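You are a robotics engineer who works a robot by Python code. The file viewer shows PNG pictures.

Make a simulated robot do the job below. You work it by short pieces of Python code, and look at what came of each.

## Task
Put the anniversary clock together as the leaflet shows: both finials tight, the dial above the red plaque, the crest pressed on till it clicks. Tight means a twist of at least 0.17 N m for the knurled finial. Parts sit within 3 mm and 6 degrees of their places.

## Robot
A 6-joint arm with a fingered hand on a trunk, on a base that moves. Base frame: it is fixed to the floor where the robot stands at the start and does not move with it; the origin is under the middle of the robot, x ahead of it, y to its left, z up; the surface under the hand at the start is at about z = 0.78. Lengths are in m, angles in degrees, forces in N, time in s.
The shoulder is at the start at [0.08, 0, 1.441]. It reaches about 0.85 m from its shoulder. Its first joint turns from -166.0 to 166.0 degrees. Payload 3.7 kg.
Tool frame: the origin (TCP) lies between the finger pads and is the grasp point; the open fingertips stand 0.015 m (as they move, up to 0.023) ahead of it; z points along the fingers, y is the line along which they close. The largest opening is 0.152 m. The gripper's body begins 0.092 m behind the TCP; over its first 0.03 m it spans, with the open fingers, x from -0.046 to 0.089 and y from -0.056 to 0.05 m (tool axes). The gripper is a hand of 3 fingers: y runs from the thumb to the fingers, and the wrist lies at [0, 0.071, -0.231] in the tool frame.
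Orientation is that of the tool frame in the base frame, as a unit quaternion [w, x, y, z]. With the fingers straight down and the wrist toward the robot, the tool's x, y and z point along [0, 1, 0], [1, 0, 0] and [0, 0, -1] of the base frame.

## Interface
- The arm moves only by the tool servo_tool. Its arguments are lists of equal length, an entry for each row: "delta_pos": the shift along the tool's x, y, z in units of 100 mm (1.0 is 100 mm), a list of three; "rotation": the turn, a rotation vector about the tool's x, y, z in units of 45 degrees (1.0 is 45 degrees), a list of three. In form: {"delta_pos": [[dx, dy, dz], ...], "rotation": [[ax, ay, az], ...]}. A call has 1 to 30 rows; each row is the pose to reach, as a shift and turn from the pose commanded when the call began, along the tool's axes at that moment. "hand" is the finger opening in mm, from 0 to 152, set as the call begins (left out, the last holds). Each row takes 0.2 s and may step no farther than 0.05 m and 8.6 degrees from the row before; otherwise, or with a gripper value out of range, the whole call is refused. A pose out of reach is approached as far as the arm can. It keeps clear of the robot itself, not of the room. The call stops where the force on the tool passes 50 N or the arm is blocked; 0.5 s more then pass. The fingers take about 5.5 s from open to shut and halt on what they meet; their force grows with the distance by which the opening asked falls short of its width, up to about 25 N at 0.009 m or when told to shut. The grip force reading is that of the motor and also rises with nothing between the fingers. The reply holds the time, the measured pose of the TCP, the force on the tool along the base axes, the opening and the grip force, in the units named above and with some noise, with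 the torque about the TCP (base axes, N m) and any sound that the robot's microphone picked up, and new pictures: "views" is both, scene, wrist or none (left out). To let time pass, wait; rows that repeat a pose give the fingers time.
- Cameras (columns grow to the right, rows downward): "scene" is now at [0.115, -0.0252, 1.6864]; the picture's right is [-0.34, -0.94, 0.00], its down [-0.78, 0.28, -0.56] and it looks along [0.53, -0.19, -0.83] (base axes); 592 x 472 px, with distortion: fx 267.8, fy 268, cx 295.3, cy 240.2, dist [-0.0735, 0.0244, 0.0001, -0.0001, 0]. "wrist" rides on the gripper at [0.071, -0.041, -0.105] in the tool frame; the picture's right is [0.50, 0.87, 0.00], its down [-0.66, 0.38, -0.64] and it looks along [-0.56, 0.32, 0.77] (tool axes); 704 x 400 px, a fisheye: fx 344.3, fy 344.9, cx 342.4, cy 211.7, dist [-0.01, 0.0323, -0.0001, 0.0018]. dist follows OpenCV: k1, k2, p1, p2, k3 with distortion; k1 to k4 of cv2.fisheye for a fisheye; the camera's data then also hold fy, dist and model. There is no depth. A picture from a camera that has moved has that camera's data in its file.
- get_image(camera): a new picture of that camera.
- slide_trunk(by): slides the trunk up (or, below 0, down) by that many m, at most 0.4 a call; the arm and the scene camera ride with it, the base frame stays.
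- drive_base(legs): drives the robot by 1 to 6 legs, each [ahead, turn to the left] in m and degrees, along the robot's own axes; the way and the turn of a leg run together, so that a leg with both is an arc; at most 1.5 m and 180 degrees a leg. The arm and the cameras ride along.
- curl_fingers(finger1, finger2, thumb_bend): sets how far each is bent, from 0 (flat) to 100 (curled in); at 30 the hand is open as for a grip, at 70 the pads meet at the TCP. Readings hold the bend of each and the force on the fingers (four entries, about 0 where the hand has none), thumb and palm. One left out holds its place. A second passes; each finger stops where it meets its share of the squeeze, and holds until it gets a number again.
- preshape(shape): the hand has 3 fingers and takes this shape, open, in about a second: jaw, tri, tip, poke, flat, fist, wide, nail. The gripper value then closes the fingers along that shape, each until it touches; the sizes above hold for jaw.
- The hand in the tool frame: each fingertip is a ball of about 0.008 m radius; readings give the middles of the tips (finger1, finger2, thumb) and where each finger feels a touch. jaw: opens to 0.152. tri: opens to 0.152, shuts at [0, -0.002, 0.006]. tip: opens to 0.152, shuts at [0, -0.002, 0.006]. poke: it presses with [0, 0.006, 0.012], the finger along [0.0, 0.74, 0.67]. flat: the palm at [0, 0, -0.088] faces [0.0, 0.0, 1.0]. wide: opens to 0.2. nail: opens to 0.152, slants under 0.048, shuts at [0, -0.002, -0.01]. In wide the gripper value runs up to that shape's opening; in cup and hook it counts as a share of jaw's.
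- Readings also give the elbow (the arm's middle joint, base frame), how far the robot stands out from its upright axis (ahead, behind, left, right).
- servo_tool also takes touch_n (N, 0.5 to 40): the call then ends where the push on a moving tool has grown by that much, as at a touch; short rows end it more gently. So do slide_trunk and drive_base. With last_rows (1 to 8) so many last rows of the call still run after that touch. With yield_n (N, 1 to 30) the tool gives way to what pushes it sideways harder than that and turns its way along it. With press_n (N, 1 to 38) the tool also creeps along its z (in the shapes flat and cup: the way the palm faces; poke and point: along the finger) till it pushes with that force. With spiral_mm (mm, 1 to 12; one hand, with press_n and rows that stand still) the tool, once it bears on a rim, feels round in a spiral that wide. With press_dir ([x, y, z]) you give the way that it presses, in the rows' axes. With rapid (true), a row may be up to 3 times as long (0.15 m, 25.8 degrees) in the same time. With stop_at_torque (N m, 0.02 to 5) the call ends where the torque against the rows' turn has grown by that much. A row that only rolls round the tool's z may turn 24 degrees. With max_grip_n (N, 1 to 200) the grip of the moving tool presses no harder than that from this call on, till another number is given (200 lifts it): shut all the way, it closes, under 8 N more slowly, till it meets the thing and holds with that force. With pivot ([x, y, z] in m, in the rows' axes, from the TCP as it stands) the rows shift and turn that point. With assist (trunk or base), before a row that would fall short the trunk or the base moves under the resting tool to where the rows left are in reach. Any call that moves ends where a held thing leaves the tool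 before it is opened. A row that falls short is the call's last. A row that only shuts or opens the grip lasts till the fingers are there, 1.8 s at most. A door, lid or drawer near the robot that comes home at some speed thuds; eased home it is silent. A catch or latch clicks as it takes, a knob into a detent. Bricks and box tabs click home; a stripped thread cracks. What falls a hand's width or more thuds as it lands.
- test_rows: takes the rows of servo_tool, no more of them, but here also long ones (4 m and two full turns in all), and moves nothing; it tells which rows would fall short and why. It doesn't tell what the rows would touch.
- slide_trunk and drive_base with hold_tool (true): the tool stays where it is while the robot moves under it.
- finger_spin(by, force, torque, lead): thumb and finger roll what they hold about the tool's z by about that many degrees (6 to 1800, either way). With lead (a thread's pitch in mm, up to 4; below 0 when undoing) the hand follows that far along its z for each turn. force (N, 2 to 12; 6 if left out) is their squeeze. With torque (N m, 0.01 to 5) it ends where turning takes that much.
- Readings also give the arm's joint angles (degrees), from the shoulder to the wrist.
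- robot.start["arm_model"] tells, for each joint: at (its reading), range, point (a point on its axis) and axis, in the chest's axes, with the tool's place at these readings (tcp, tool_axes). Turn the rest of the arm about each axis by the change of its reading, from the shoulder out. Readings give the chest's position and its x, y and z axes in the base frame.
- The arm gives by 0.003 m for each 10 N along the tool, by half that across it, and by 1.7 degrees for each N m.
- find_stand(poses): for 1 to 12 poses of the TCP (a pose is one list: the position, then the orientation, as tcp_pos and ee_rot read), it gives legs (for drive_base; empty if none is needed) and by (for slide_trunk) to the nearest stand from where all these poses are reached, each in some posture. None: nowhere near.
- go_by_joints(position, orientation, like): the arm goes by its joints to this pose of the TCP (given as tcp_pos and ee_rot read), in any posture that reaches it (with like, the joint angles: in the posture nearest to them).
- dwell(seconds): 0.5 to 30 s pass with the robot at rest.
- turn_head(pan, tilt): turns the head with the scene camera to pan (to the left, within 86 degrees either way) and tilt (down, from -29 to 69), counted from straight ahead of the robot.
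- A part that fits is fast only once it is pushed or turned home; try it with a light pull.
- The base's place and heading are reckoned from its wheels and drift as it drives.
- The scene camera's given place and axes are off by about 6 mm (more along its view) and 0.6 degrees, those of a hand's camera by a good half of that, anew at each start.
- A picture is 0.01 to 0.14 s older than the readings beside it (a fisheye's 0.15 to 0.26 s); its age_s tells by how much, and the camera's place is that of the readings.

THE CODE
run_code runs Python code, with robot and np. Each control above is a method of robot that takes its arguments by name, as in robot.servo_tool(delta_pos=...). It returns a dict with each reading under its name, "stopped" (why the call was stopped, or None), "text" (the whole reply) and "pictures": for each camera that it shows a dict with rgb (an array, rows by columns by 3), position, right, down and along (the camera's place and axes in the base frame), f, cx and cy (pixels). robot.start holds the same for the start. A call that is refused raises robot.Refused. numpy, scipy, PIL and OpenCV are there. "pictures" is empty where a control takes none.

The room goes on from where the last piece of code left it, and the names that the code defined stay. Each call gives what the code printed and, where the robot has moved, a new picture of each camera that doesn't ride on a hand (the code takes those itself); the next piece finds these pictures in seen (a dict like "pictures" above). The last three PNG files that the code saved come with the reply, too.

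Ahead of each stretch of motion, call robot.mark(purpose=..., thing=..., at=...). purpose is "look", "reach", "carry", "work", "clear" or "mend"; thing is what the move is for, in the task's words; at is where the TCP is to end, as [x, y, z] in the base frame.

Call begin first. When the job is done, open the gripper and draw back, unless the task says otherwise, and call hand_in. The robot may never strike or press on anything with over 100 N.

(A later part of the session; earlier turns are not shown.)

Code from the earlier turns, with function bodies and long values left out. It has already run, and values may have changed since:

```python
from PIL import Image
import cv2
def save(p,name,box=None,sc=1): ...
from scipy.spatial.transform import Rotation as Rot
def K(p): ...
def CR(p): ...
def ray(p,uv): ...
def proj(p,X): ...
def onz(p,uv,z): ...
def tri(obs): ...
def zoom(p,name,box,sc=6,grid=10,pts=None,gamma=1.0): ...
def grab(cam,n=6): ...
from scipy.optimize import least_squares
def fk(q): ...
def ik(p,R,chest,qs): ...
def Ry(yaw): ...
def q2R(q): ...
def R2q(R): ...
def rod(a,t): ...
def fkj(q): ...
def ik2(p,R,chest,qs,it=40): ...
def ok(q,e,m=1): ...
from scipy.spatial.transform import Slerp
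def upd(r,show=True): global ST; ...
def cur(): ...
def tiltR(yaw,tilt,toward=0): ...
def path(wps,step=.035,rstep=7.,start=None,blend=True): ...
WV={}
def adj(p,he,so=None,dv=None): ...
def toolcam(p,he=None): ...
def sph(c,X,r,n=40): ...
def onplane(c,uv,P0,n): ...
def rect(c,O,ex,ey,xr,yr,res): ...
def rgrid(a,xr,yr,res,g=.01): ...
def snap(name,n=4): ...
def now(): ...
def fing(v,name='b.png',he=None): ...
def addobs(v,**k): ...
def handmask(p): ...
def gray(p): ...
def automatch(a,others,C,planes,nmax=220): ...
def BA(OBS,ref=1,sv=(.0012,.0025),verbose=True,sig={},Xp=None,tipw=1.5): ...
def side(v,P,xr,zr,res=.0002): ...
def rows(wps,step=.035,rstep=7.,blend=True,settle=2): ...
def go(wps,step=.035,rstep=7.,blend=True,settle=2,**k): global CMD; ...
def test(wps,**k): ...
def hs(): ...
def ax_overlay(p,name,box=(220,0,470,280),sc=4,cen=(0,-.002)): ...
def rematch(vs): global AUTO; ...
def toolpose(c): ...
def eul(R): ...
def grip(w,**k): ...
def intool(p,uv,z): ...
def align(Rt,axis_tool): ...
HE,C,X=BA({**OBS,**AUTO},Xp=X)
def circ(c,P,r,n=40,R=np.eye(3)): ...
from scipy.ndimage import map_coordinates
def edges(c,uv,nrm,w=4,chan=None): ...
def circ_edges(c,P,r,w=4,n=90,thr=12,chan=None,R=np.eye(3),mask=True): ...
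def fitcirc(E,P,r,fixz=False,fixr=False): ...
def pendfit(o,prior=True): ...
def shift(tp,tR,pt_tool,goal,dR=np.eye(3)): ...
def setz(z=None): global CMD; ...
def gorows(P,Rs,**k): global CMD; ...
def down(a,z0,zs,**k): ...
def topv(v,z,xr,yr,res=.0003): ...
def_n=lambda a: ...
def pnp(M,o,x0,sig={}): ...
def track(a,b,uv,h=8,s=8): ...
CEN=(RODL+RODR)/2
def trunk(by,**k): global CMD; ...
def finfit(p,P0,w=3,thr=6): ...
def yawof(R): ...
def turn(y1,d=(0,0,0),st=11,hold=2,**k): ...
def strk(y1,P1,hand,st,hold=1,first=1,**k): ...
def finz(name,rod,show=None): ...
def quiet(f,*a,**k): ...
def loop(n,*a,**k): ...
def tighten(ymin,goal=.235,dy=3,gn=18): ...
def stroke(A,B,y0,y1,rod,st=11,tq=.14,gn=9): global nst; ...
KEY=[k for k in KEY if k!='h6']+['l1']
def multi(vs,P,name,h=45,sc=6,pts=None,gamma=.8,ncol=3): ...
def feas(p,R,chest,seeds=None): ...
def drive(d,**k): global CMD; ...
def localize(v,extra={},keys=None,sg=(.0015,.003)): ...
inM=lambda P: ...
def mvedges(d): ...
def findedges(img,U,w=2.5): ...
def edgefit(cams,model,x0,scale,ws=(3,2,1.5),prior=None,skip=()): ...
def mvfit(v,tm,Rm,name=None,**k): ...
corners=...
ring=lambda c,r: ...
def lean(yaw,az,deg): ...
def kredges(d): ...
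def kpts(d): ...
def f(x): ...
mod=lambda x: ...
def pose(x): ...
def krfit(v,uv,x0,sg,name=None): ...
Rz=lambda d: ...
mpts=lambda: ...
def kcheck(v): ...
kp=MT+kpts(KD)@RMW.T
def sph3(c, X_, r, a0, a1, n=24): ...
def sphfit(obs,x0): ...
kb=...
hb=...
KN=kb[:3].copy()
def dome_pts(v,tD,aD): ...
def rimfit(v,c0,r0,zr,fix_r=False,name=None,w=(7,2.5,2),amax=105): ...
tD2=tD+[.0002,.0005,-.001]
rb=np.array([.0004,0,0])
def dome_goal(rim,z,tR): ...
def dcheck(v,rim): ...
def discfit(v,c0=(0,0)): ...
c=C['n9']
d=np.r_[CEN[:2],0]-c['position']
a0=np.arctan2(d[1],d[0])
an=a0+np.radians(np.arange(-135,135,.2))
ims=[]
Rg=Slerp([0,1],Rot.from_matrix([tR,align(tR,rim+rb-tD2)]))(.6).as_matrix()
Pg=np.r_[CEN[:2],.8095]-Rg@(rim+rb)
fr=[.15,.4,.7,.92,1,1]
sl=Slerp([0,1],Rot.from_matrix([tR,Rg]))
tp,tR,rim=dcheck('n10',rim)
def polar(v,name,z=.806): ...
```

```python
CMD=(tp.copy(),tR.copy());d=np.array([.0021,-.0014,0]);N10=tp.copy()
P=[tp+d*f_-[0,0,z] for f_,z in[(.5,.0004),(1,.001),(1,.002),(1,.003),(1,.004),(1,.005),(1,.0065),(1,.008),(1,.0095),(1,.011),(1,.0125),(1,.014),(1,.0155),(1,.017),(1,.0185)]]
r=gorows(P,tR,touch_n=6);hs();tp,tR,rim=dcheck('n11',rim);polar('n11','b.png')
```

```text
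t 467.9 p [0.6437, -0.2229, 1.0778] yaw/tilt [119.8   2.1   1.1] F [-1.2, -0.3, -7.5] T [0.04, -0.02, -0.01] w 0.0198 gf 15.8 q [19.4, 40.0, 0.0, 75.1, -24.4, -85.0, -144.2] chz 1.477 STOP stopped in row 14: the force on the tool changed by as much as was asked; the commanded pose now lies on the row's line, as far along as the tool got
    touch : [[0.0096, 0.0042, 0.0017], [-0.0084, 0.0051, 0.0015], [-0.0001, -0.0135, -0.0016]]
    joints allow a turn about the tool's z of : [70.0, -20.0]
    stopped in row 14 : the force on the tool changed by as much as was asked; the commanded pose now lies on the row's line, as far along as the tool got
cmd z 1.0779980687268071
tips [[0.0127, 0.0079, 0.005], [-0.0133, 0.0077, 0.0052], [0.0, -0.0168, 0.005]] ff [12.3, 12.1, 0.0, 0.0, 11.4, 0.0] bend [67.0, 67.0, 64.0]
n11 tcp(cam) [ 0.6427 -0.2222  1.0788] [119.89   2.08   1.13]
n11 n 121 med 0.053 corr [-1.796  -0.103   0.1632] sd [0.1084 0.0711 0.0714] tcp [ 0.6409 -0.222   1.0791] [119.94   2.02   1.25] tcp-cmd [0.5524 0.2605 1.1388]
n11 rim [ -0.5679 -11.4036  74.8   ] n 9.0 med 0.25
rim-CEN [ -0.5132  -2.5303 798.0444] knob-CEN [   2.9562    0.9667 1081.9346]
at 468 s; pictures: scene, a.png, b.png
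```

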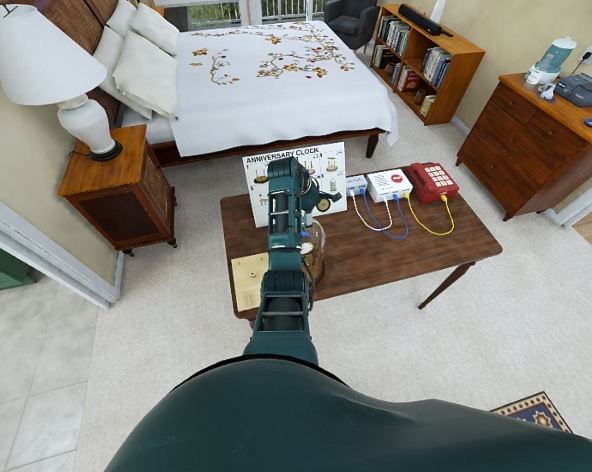

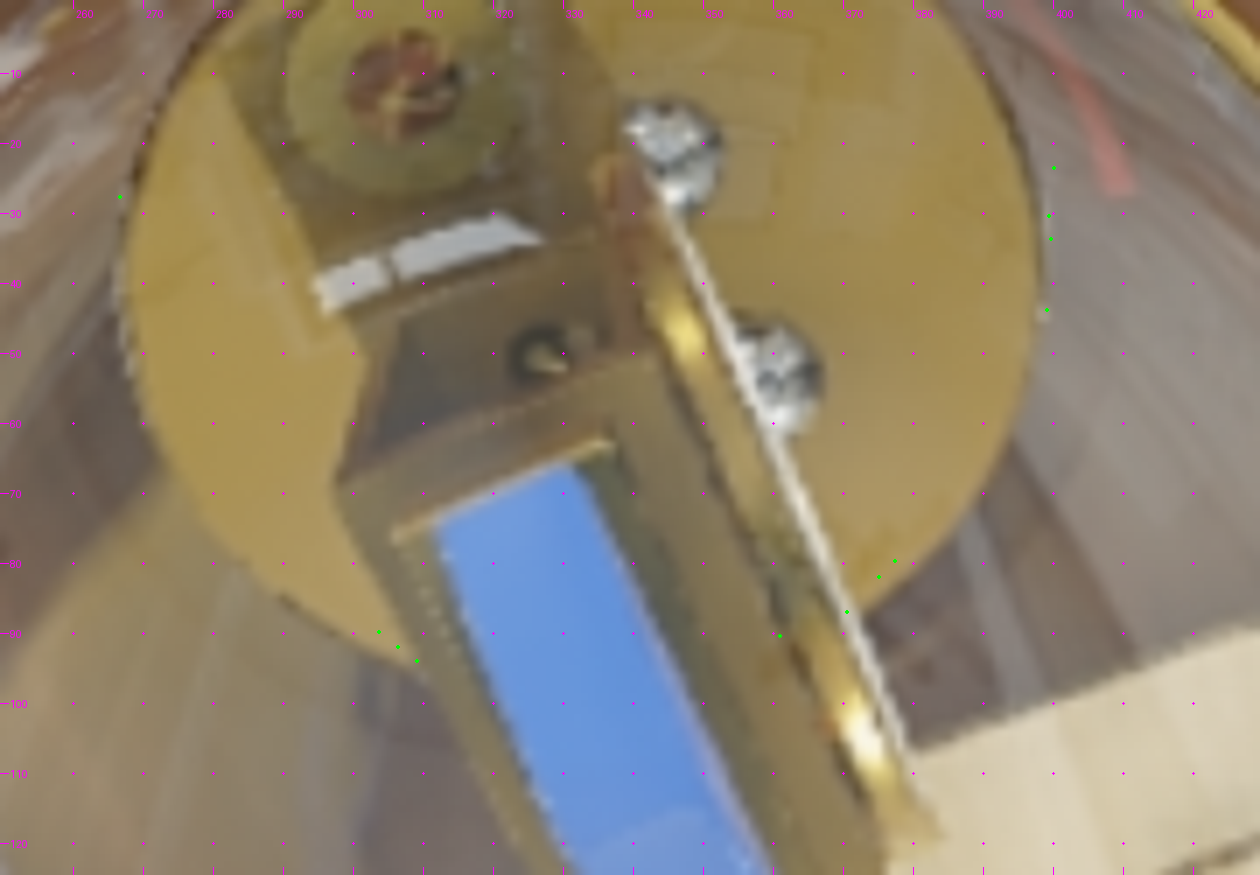

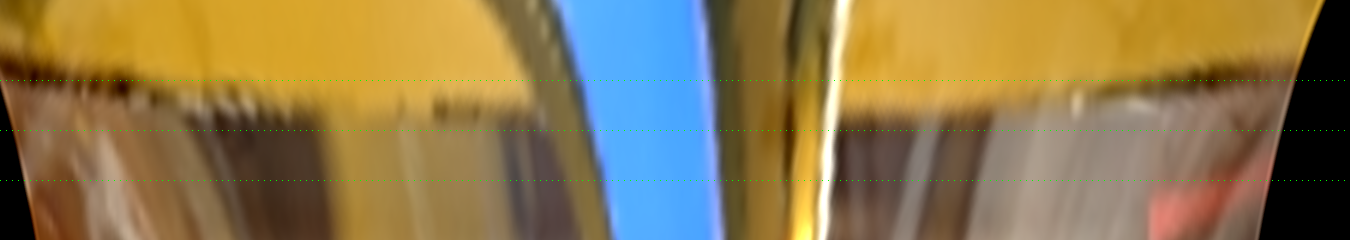

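```python
CMD=(tp.copy(),tR.copy());d=np.array([-.0026,-.0008,-.003]);N11=tp.copy()
r=gorows([tp+d*f_ for f_ in(.35,.7,1,1)],tR)
if r['contact_force'][2]>-6:
    robot.mark(purpose='clear',thing='glass dome',at=[.60,-.15,1.19])
    r=gorows([N11+d+[0,0,z] for z in(0,0,0,.0005,.001,.002)],tR,hand=50);hs()
snap('n12',10);tp,tR=localize('n12',keys=KEY+['n1','m1','m7','k5','n6'],sg=(.006,.008));save(WV['n12'],'w.png',None,2)
KF=np.r_[CEN[:2],KN[2]+.021]
zoom(C['n12'],'a.png',(200,0,480,260),4,gamma=.7,pts=np.vstack([sph(C['n12'],KF,kb[3]),sph(C['n12'],KF-[0,0,.099],hb[3])]));polar('n12','b.png')
```

```text
t 469.2 p [0.639, -0.2248, 1.0781] yaw/tilt [119.8   2.    1.1] F [-1.0, -1.0, -4.0] T [0.07, -0.05, 0.02] w 0.0197 gf 14.8 q [19.7, 39.5, 0.0, 75.7, -24.2, -84.9, -144.3] chz 1.4772  
    touch : [[0.0098, 0.0054, 0.0029], [-0.0097, 0.004, 0.0051], [0.0005, -0.0141, -0.0013]]
    joints allow a turn about the tool's z of : [70.0, -20.0]
t 473.3 p [0.6395, -0.2235, 1.0771] yaw/tilt [119.9   2.    1.1] F [-0.3, -0.3, -0.7] T [0.01, -0.01, 0.04] w 0.0489 gf 0.0 q [19.7, 39.5, 0.0, 75.3, -24.2, -84.7, -144.3] chz 1.4772  
    joints allow a turn about the tool's z of : [70.0, -20.0]
tips [[0.0286, 0.0175, 0.0058], [-0.0275, 0.0166, 0.0064], [-0.0001, -0.0341, 0.0055]] ff [0.1, 0.0, 0.0, 0.0, 0.0, 0.0] bend [57.0, 57.0, 57.0]
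n12 tcp(cam) [ 0.6386 -0.224   1.0763] [119.8    2.01   1.06]
n12 n 115 med 0.057 corr [-1.1815  0.1345  0.7129] sd [0.1023 0.0691 0.0723] tcp [ 0.6373 -0.2236  1.0772] [119.95   1.97   1.17] tcp-cmd [-1.0036 -0.7052 -0.9195]
at 473 s; pictures: scene, w.png, a.png, b.png
```

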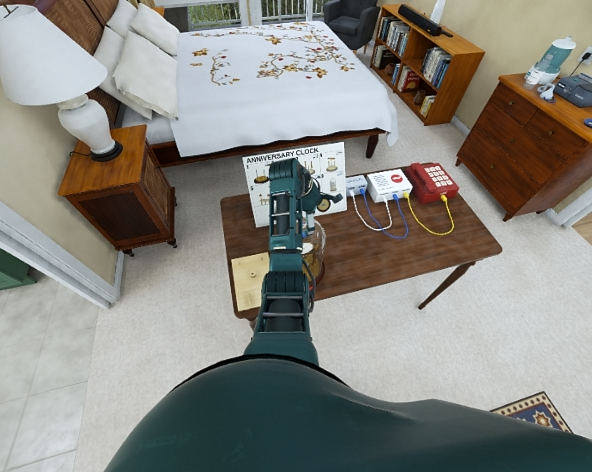

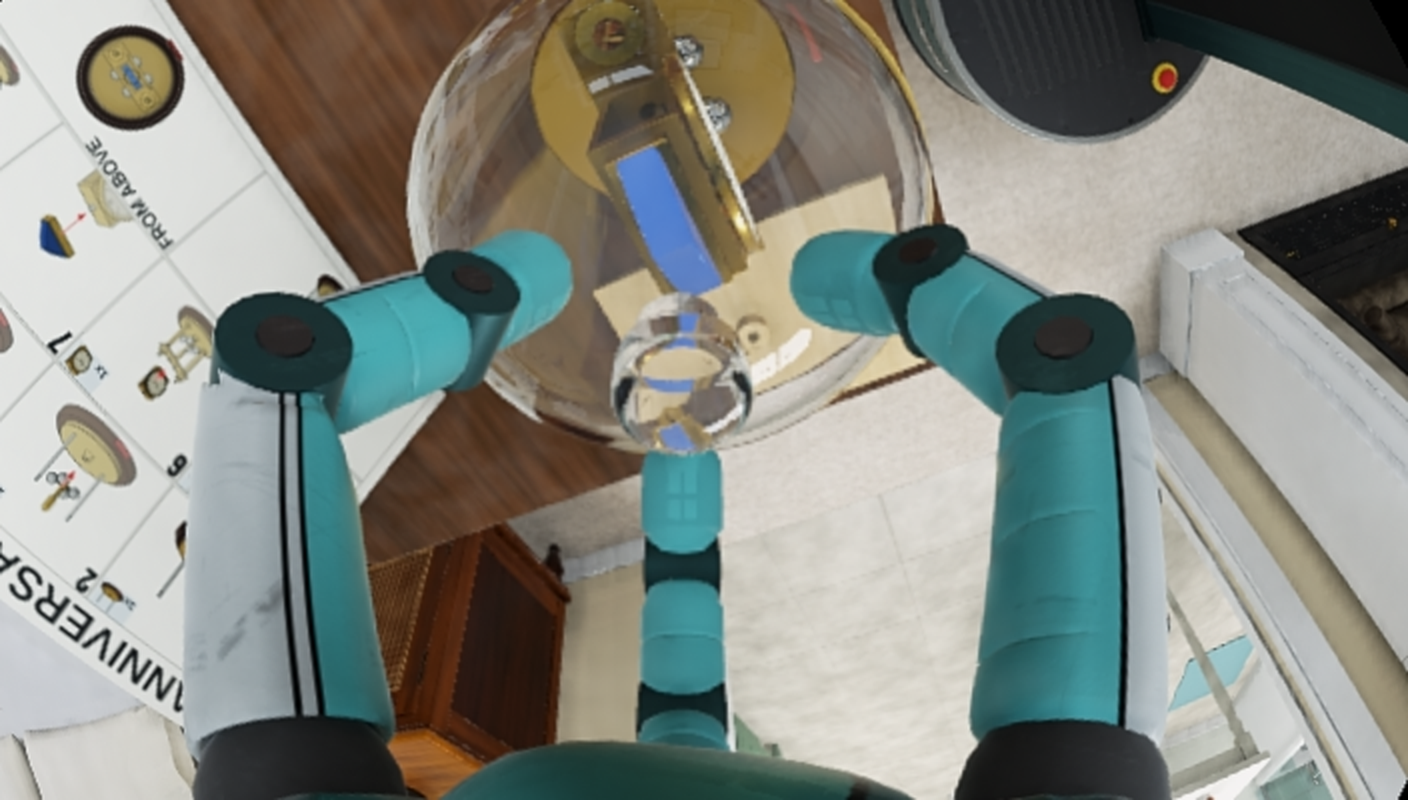

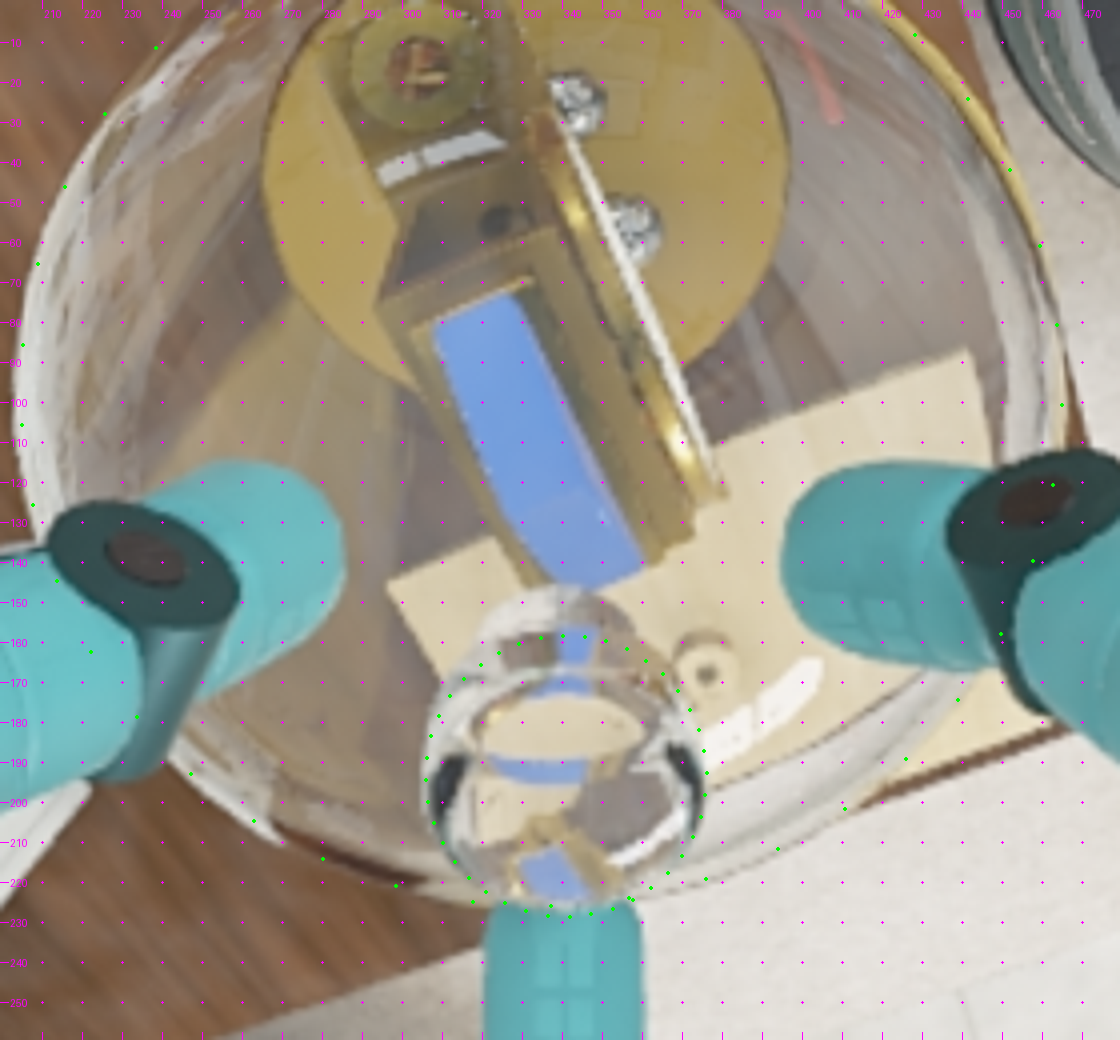

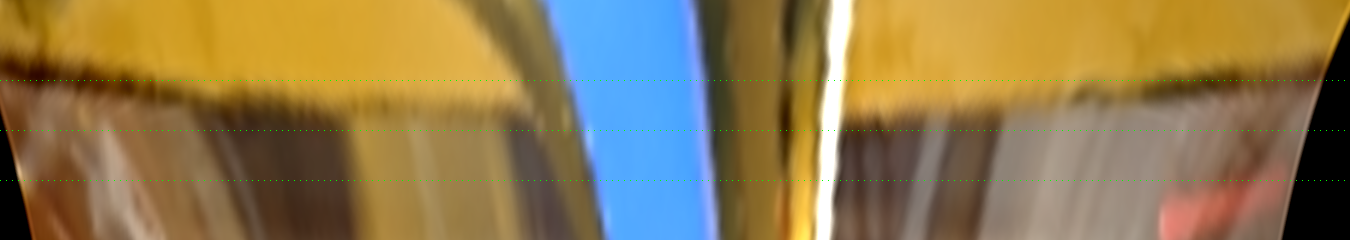

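```python
CMD=(tp.copy(),tR.copy())
W=[((tp[0],tp[1],1.125),None),((.585,-.29,1.16),108),((.45,-.41,1.16),92)]
if test(W):
    robot.mark(purpose='clear',thing='glass dome',at=[.45,-.41,1.16])
    go(W,step=.03,hand=90);snap('z1',12);tp,tR=localize('z1',keys=KEY+['n1','w0','m7','k5'],sg=(.006,.008));save(WV['z1'],'w.png',None,2)
    u=proj(C['z1'],np.r_[CEN[:2],.93]).astype(int);Image.fromarray(WV['z1']['rgb'].astype(np.uint8)).crop((u[0]-110,u[1]-130,u[0]+110,u[1]+130)).resize((880,1040),Image.BICUBIC).rotate(180).save('a.png')
    s=grab('scene',12);save(s,'b.png',(200,130,460,330),5)
```

```text
every row is in reach
t 476.3 p [0.4538, -0.4098, 1.1582] yaw/tilt [92.1 -0.2 -0.1] F [0.5, 0.0, -0.2] T [-0.01, 0.04, 0.01] w 0.0901 gf 0.0 q [48.1, 39.3, 0.0, 95.0, -24.2, -99.9, -151.7] chz 1.4773  
    joints allow a turn about the tool's z of : [40.0, -20.0]
  cmd [ 0.45 -0.41  1.16] read-cmd [ 3.8  0.2 -1.8] cam-cmd [ 4.1067  0.5676 -0.0469]
z1 tcp(cam) [ 0.4541 -0.4094  1.16  ] [91.96 -0.36 -0.24]
z1 n 116 med 0.056 corr [-3.7562  0.1058 -1.531 ] sd [0.1564 0.2164 0.1962] tcp [ 0.4505 -0.4087  1.1588] [92.18 -0.53 -0.05] tcp-cmd [ 0.5105  1.2809 -1.2485]
at 476 s; pictures: scene, w.png, a.png, b.png
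```

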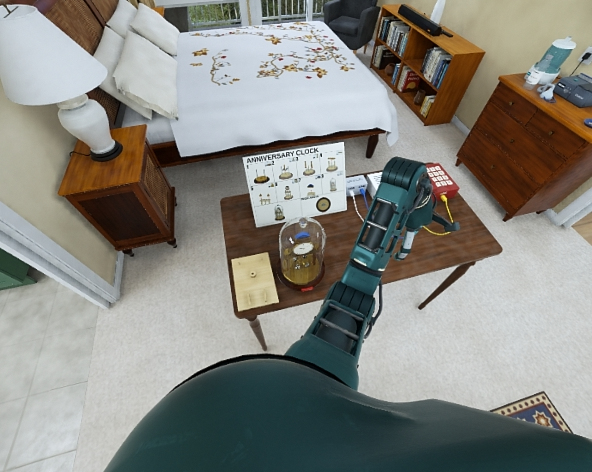

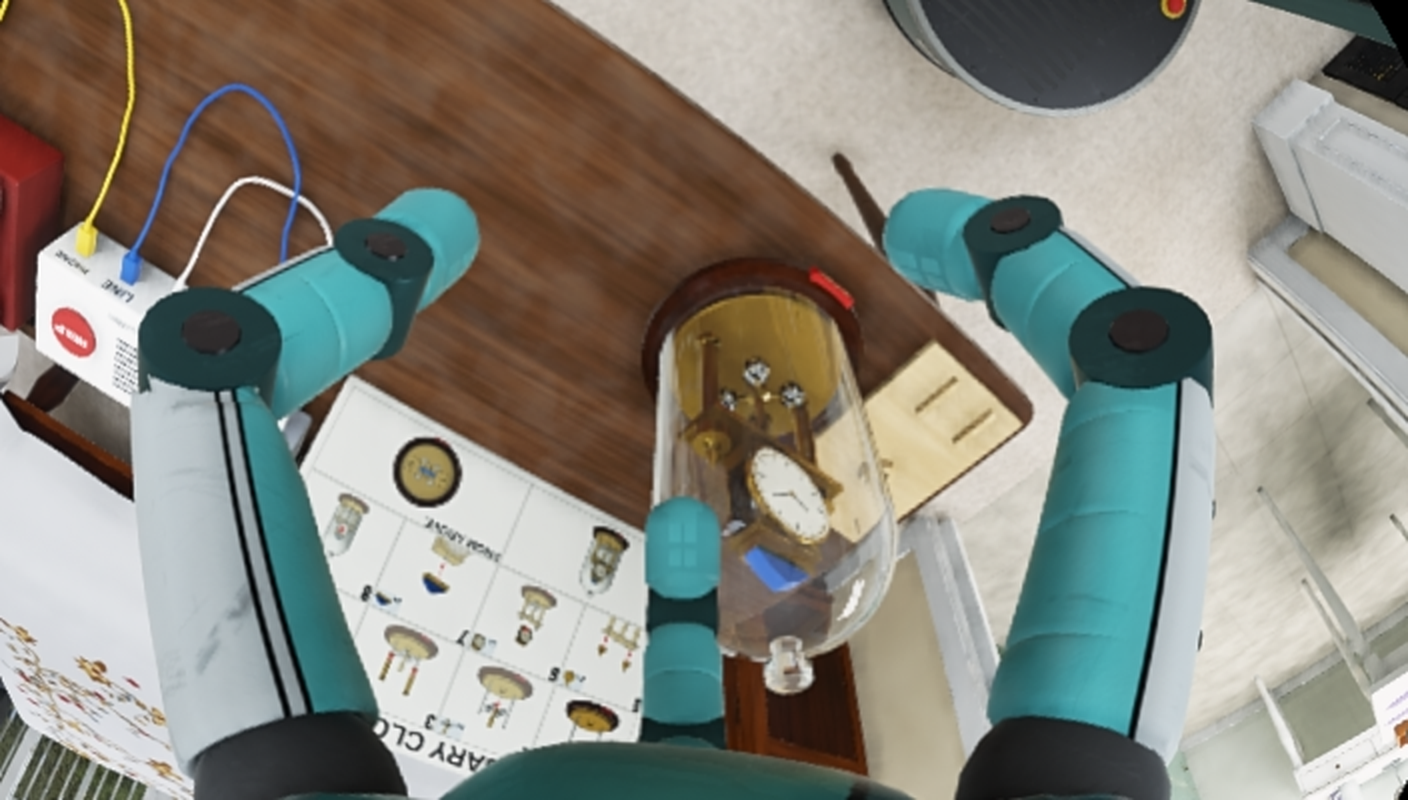

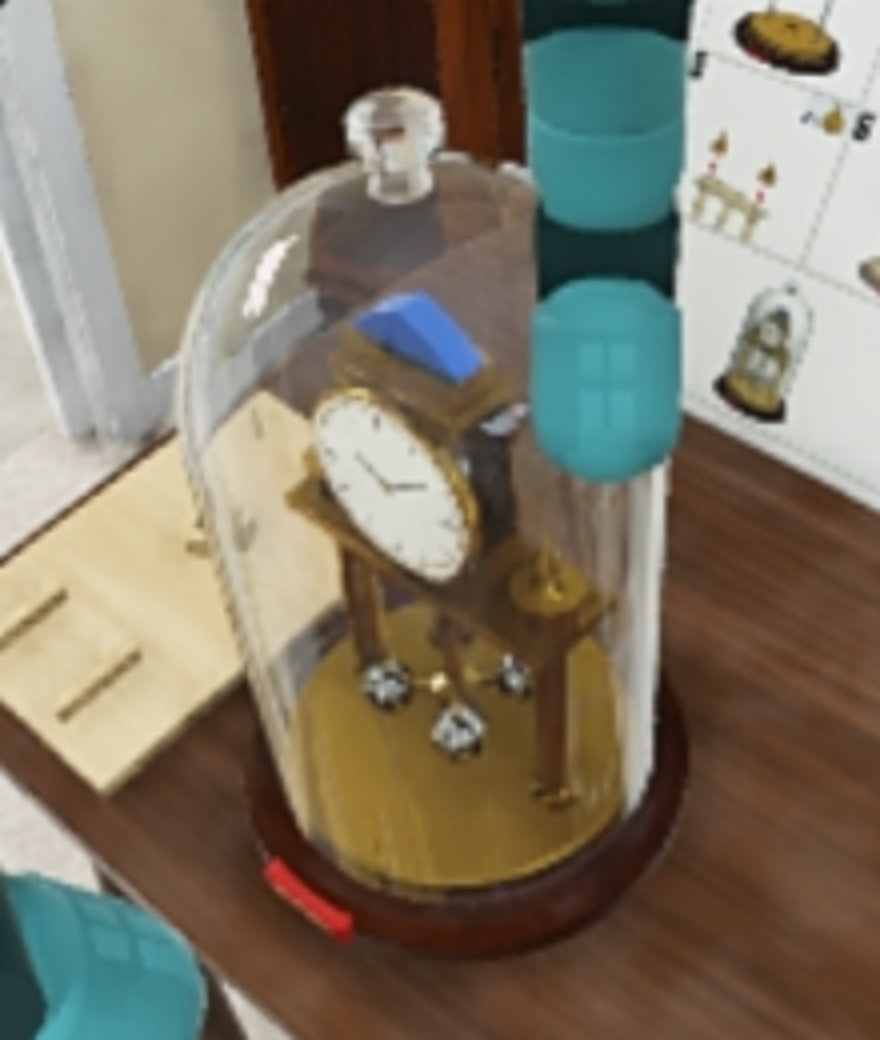

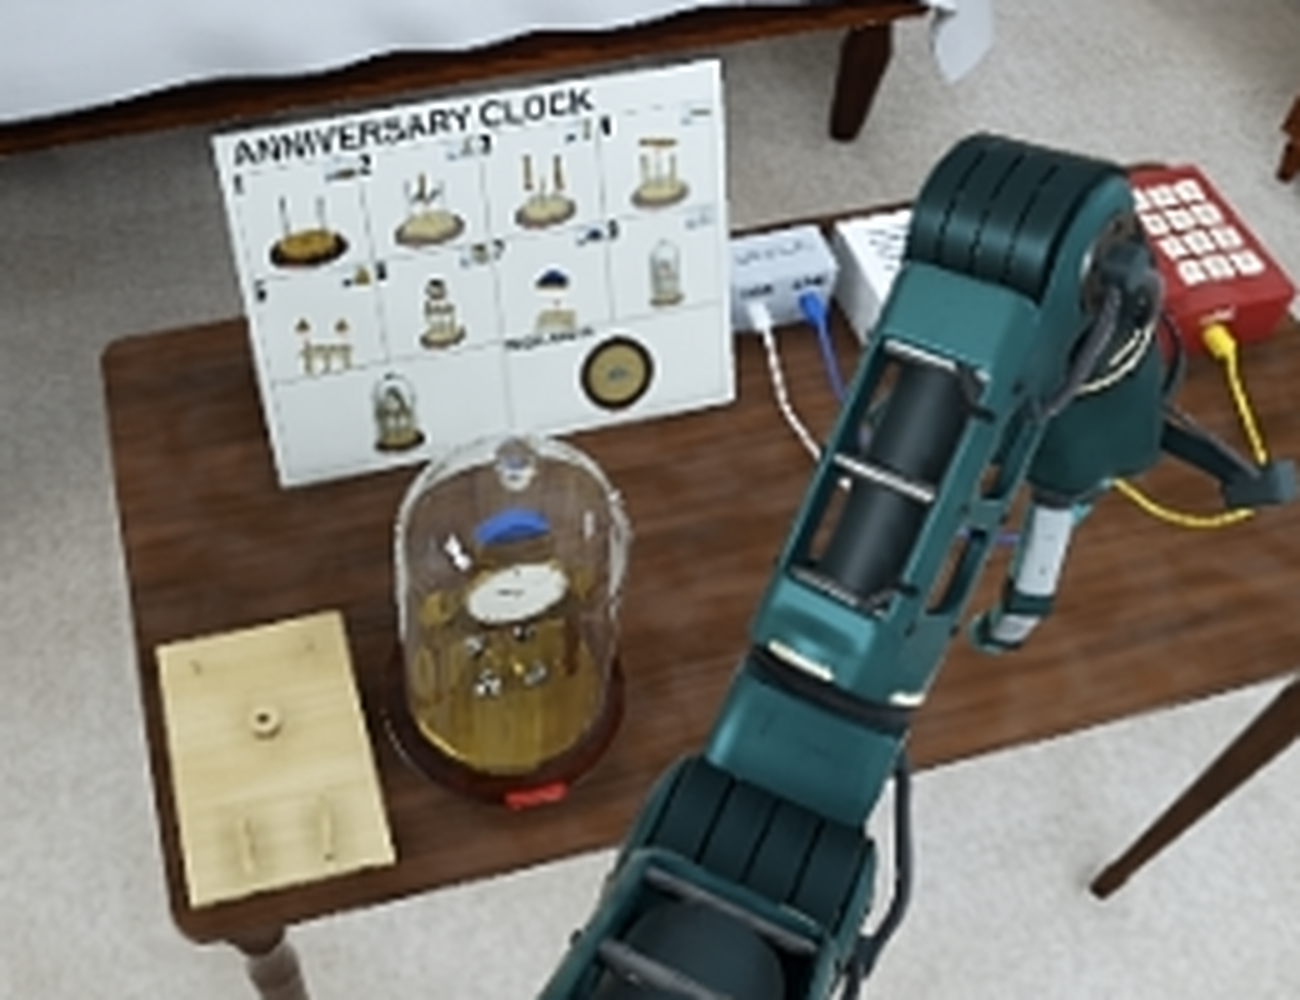

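```python
kf=sphfit({'n12':[(305,197),(312,216),(340,227.5),(369,216),(375.7,197)],'z1':[(382.2,337),(406.5,334),(395,347.5)]},np.r_[KF,.013]);print((kf[:3]-KF)*1e3)
zoom(C['z1'],'a.png',(305,115,465,360),5,gamma=.7,grid=0,pts=np.vstack([sph(C['z1'],KF,kb[3],16),sph(C['z1'],KF-[0,0,.099],hb[3]),proj(C['z1'],ring(np.r_[CEN[:2],.797],hb[3])[::2]),proj(C['z1'],ring(np.r_[CEN[:2],.776],.092)[::2])]))
```

```text
[ 0.638  -0.2226  1.0791  0.0136] [-0.04  0.35 -0.39  0.43 -0.05 -0.07 -0.13 -0.09]
[ 0.589   0.6451 -1.634 ]
at 476 s; pictures: a.png
```

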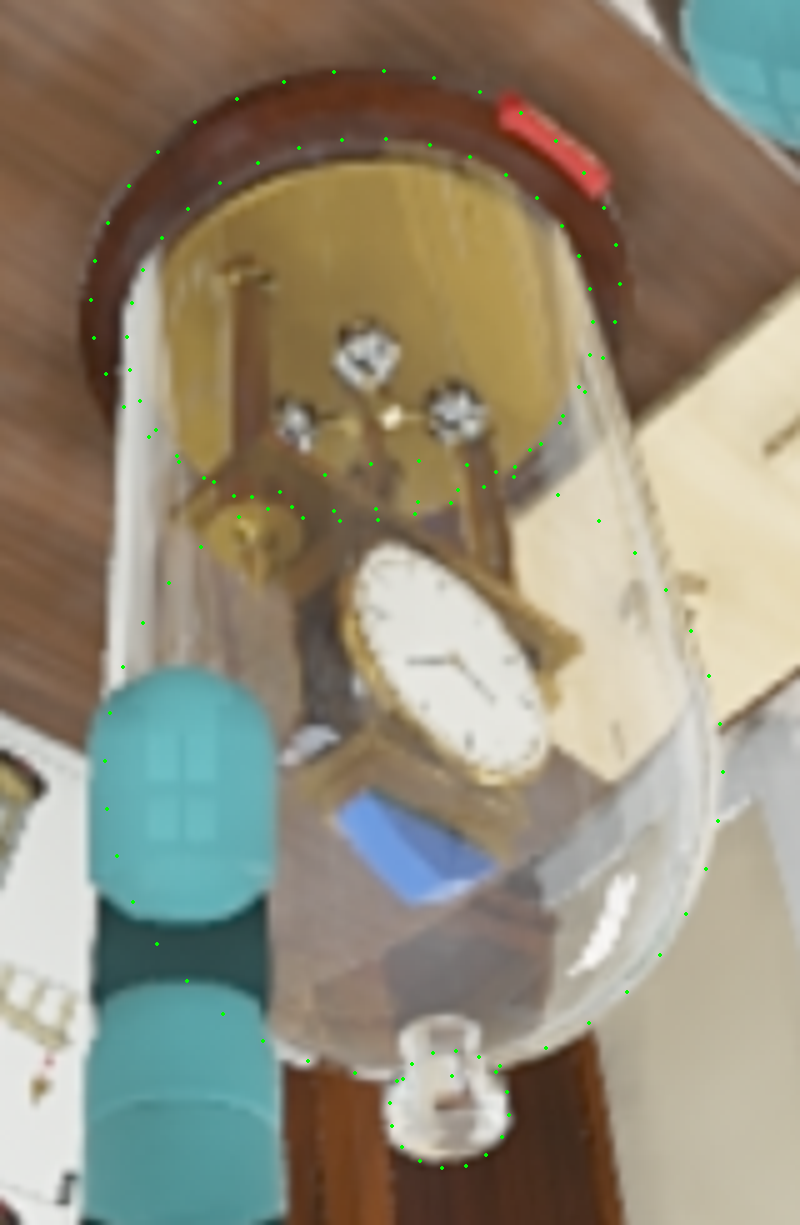

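Request:
hand_in()

```text
Handed in.
```

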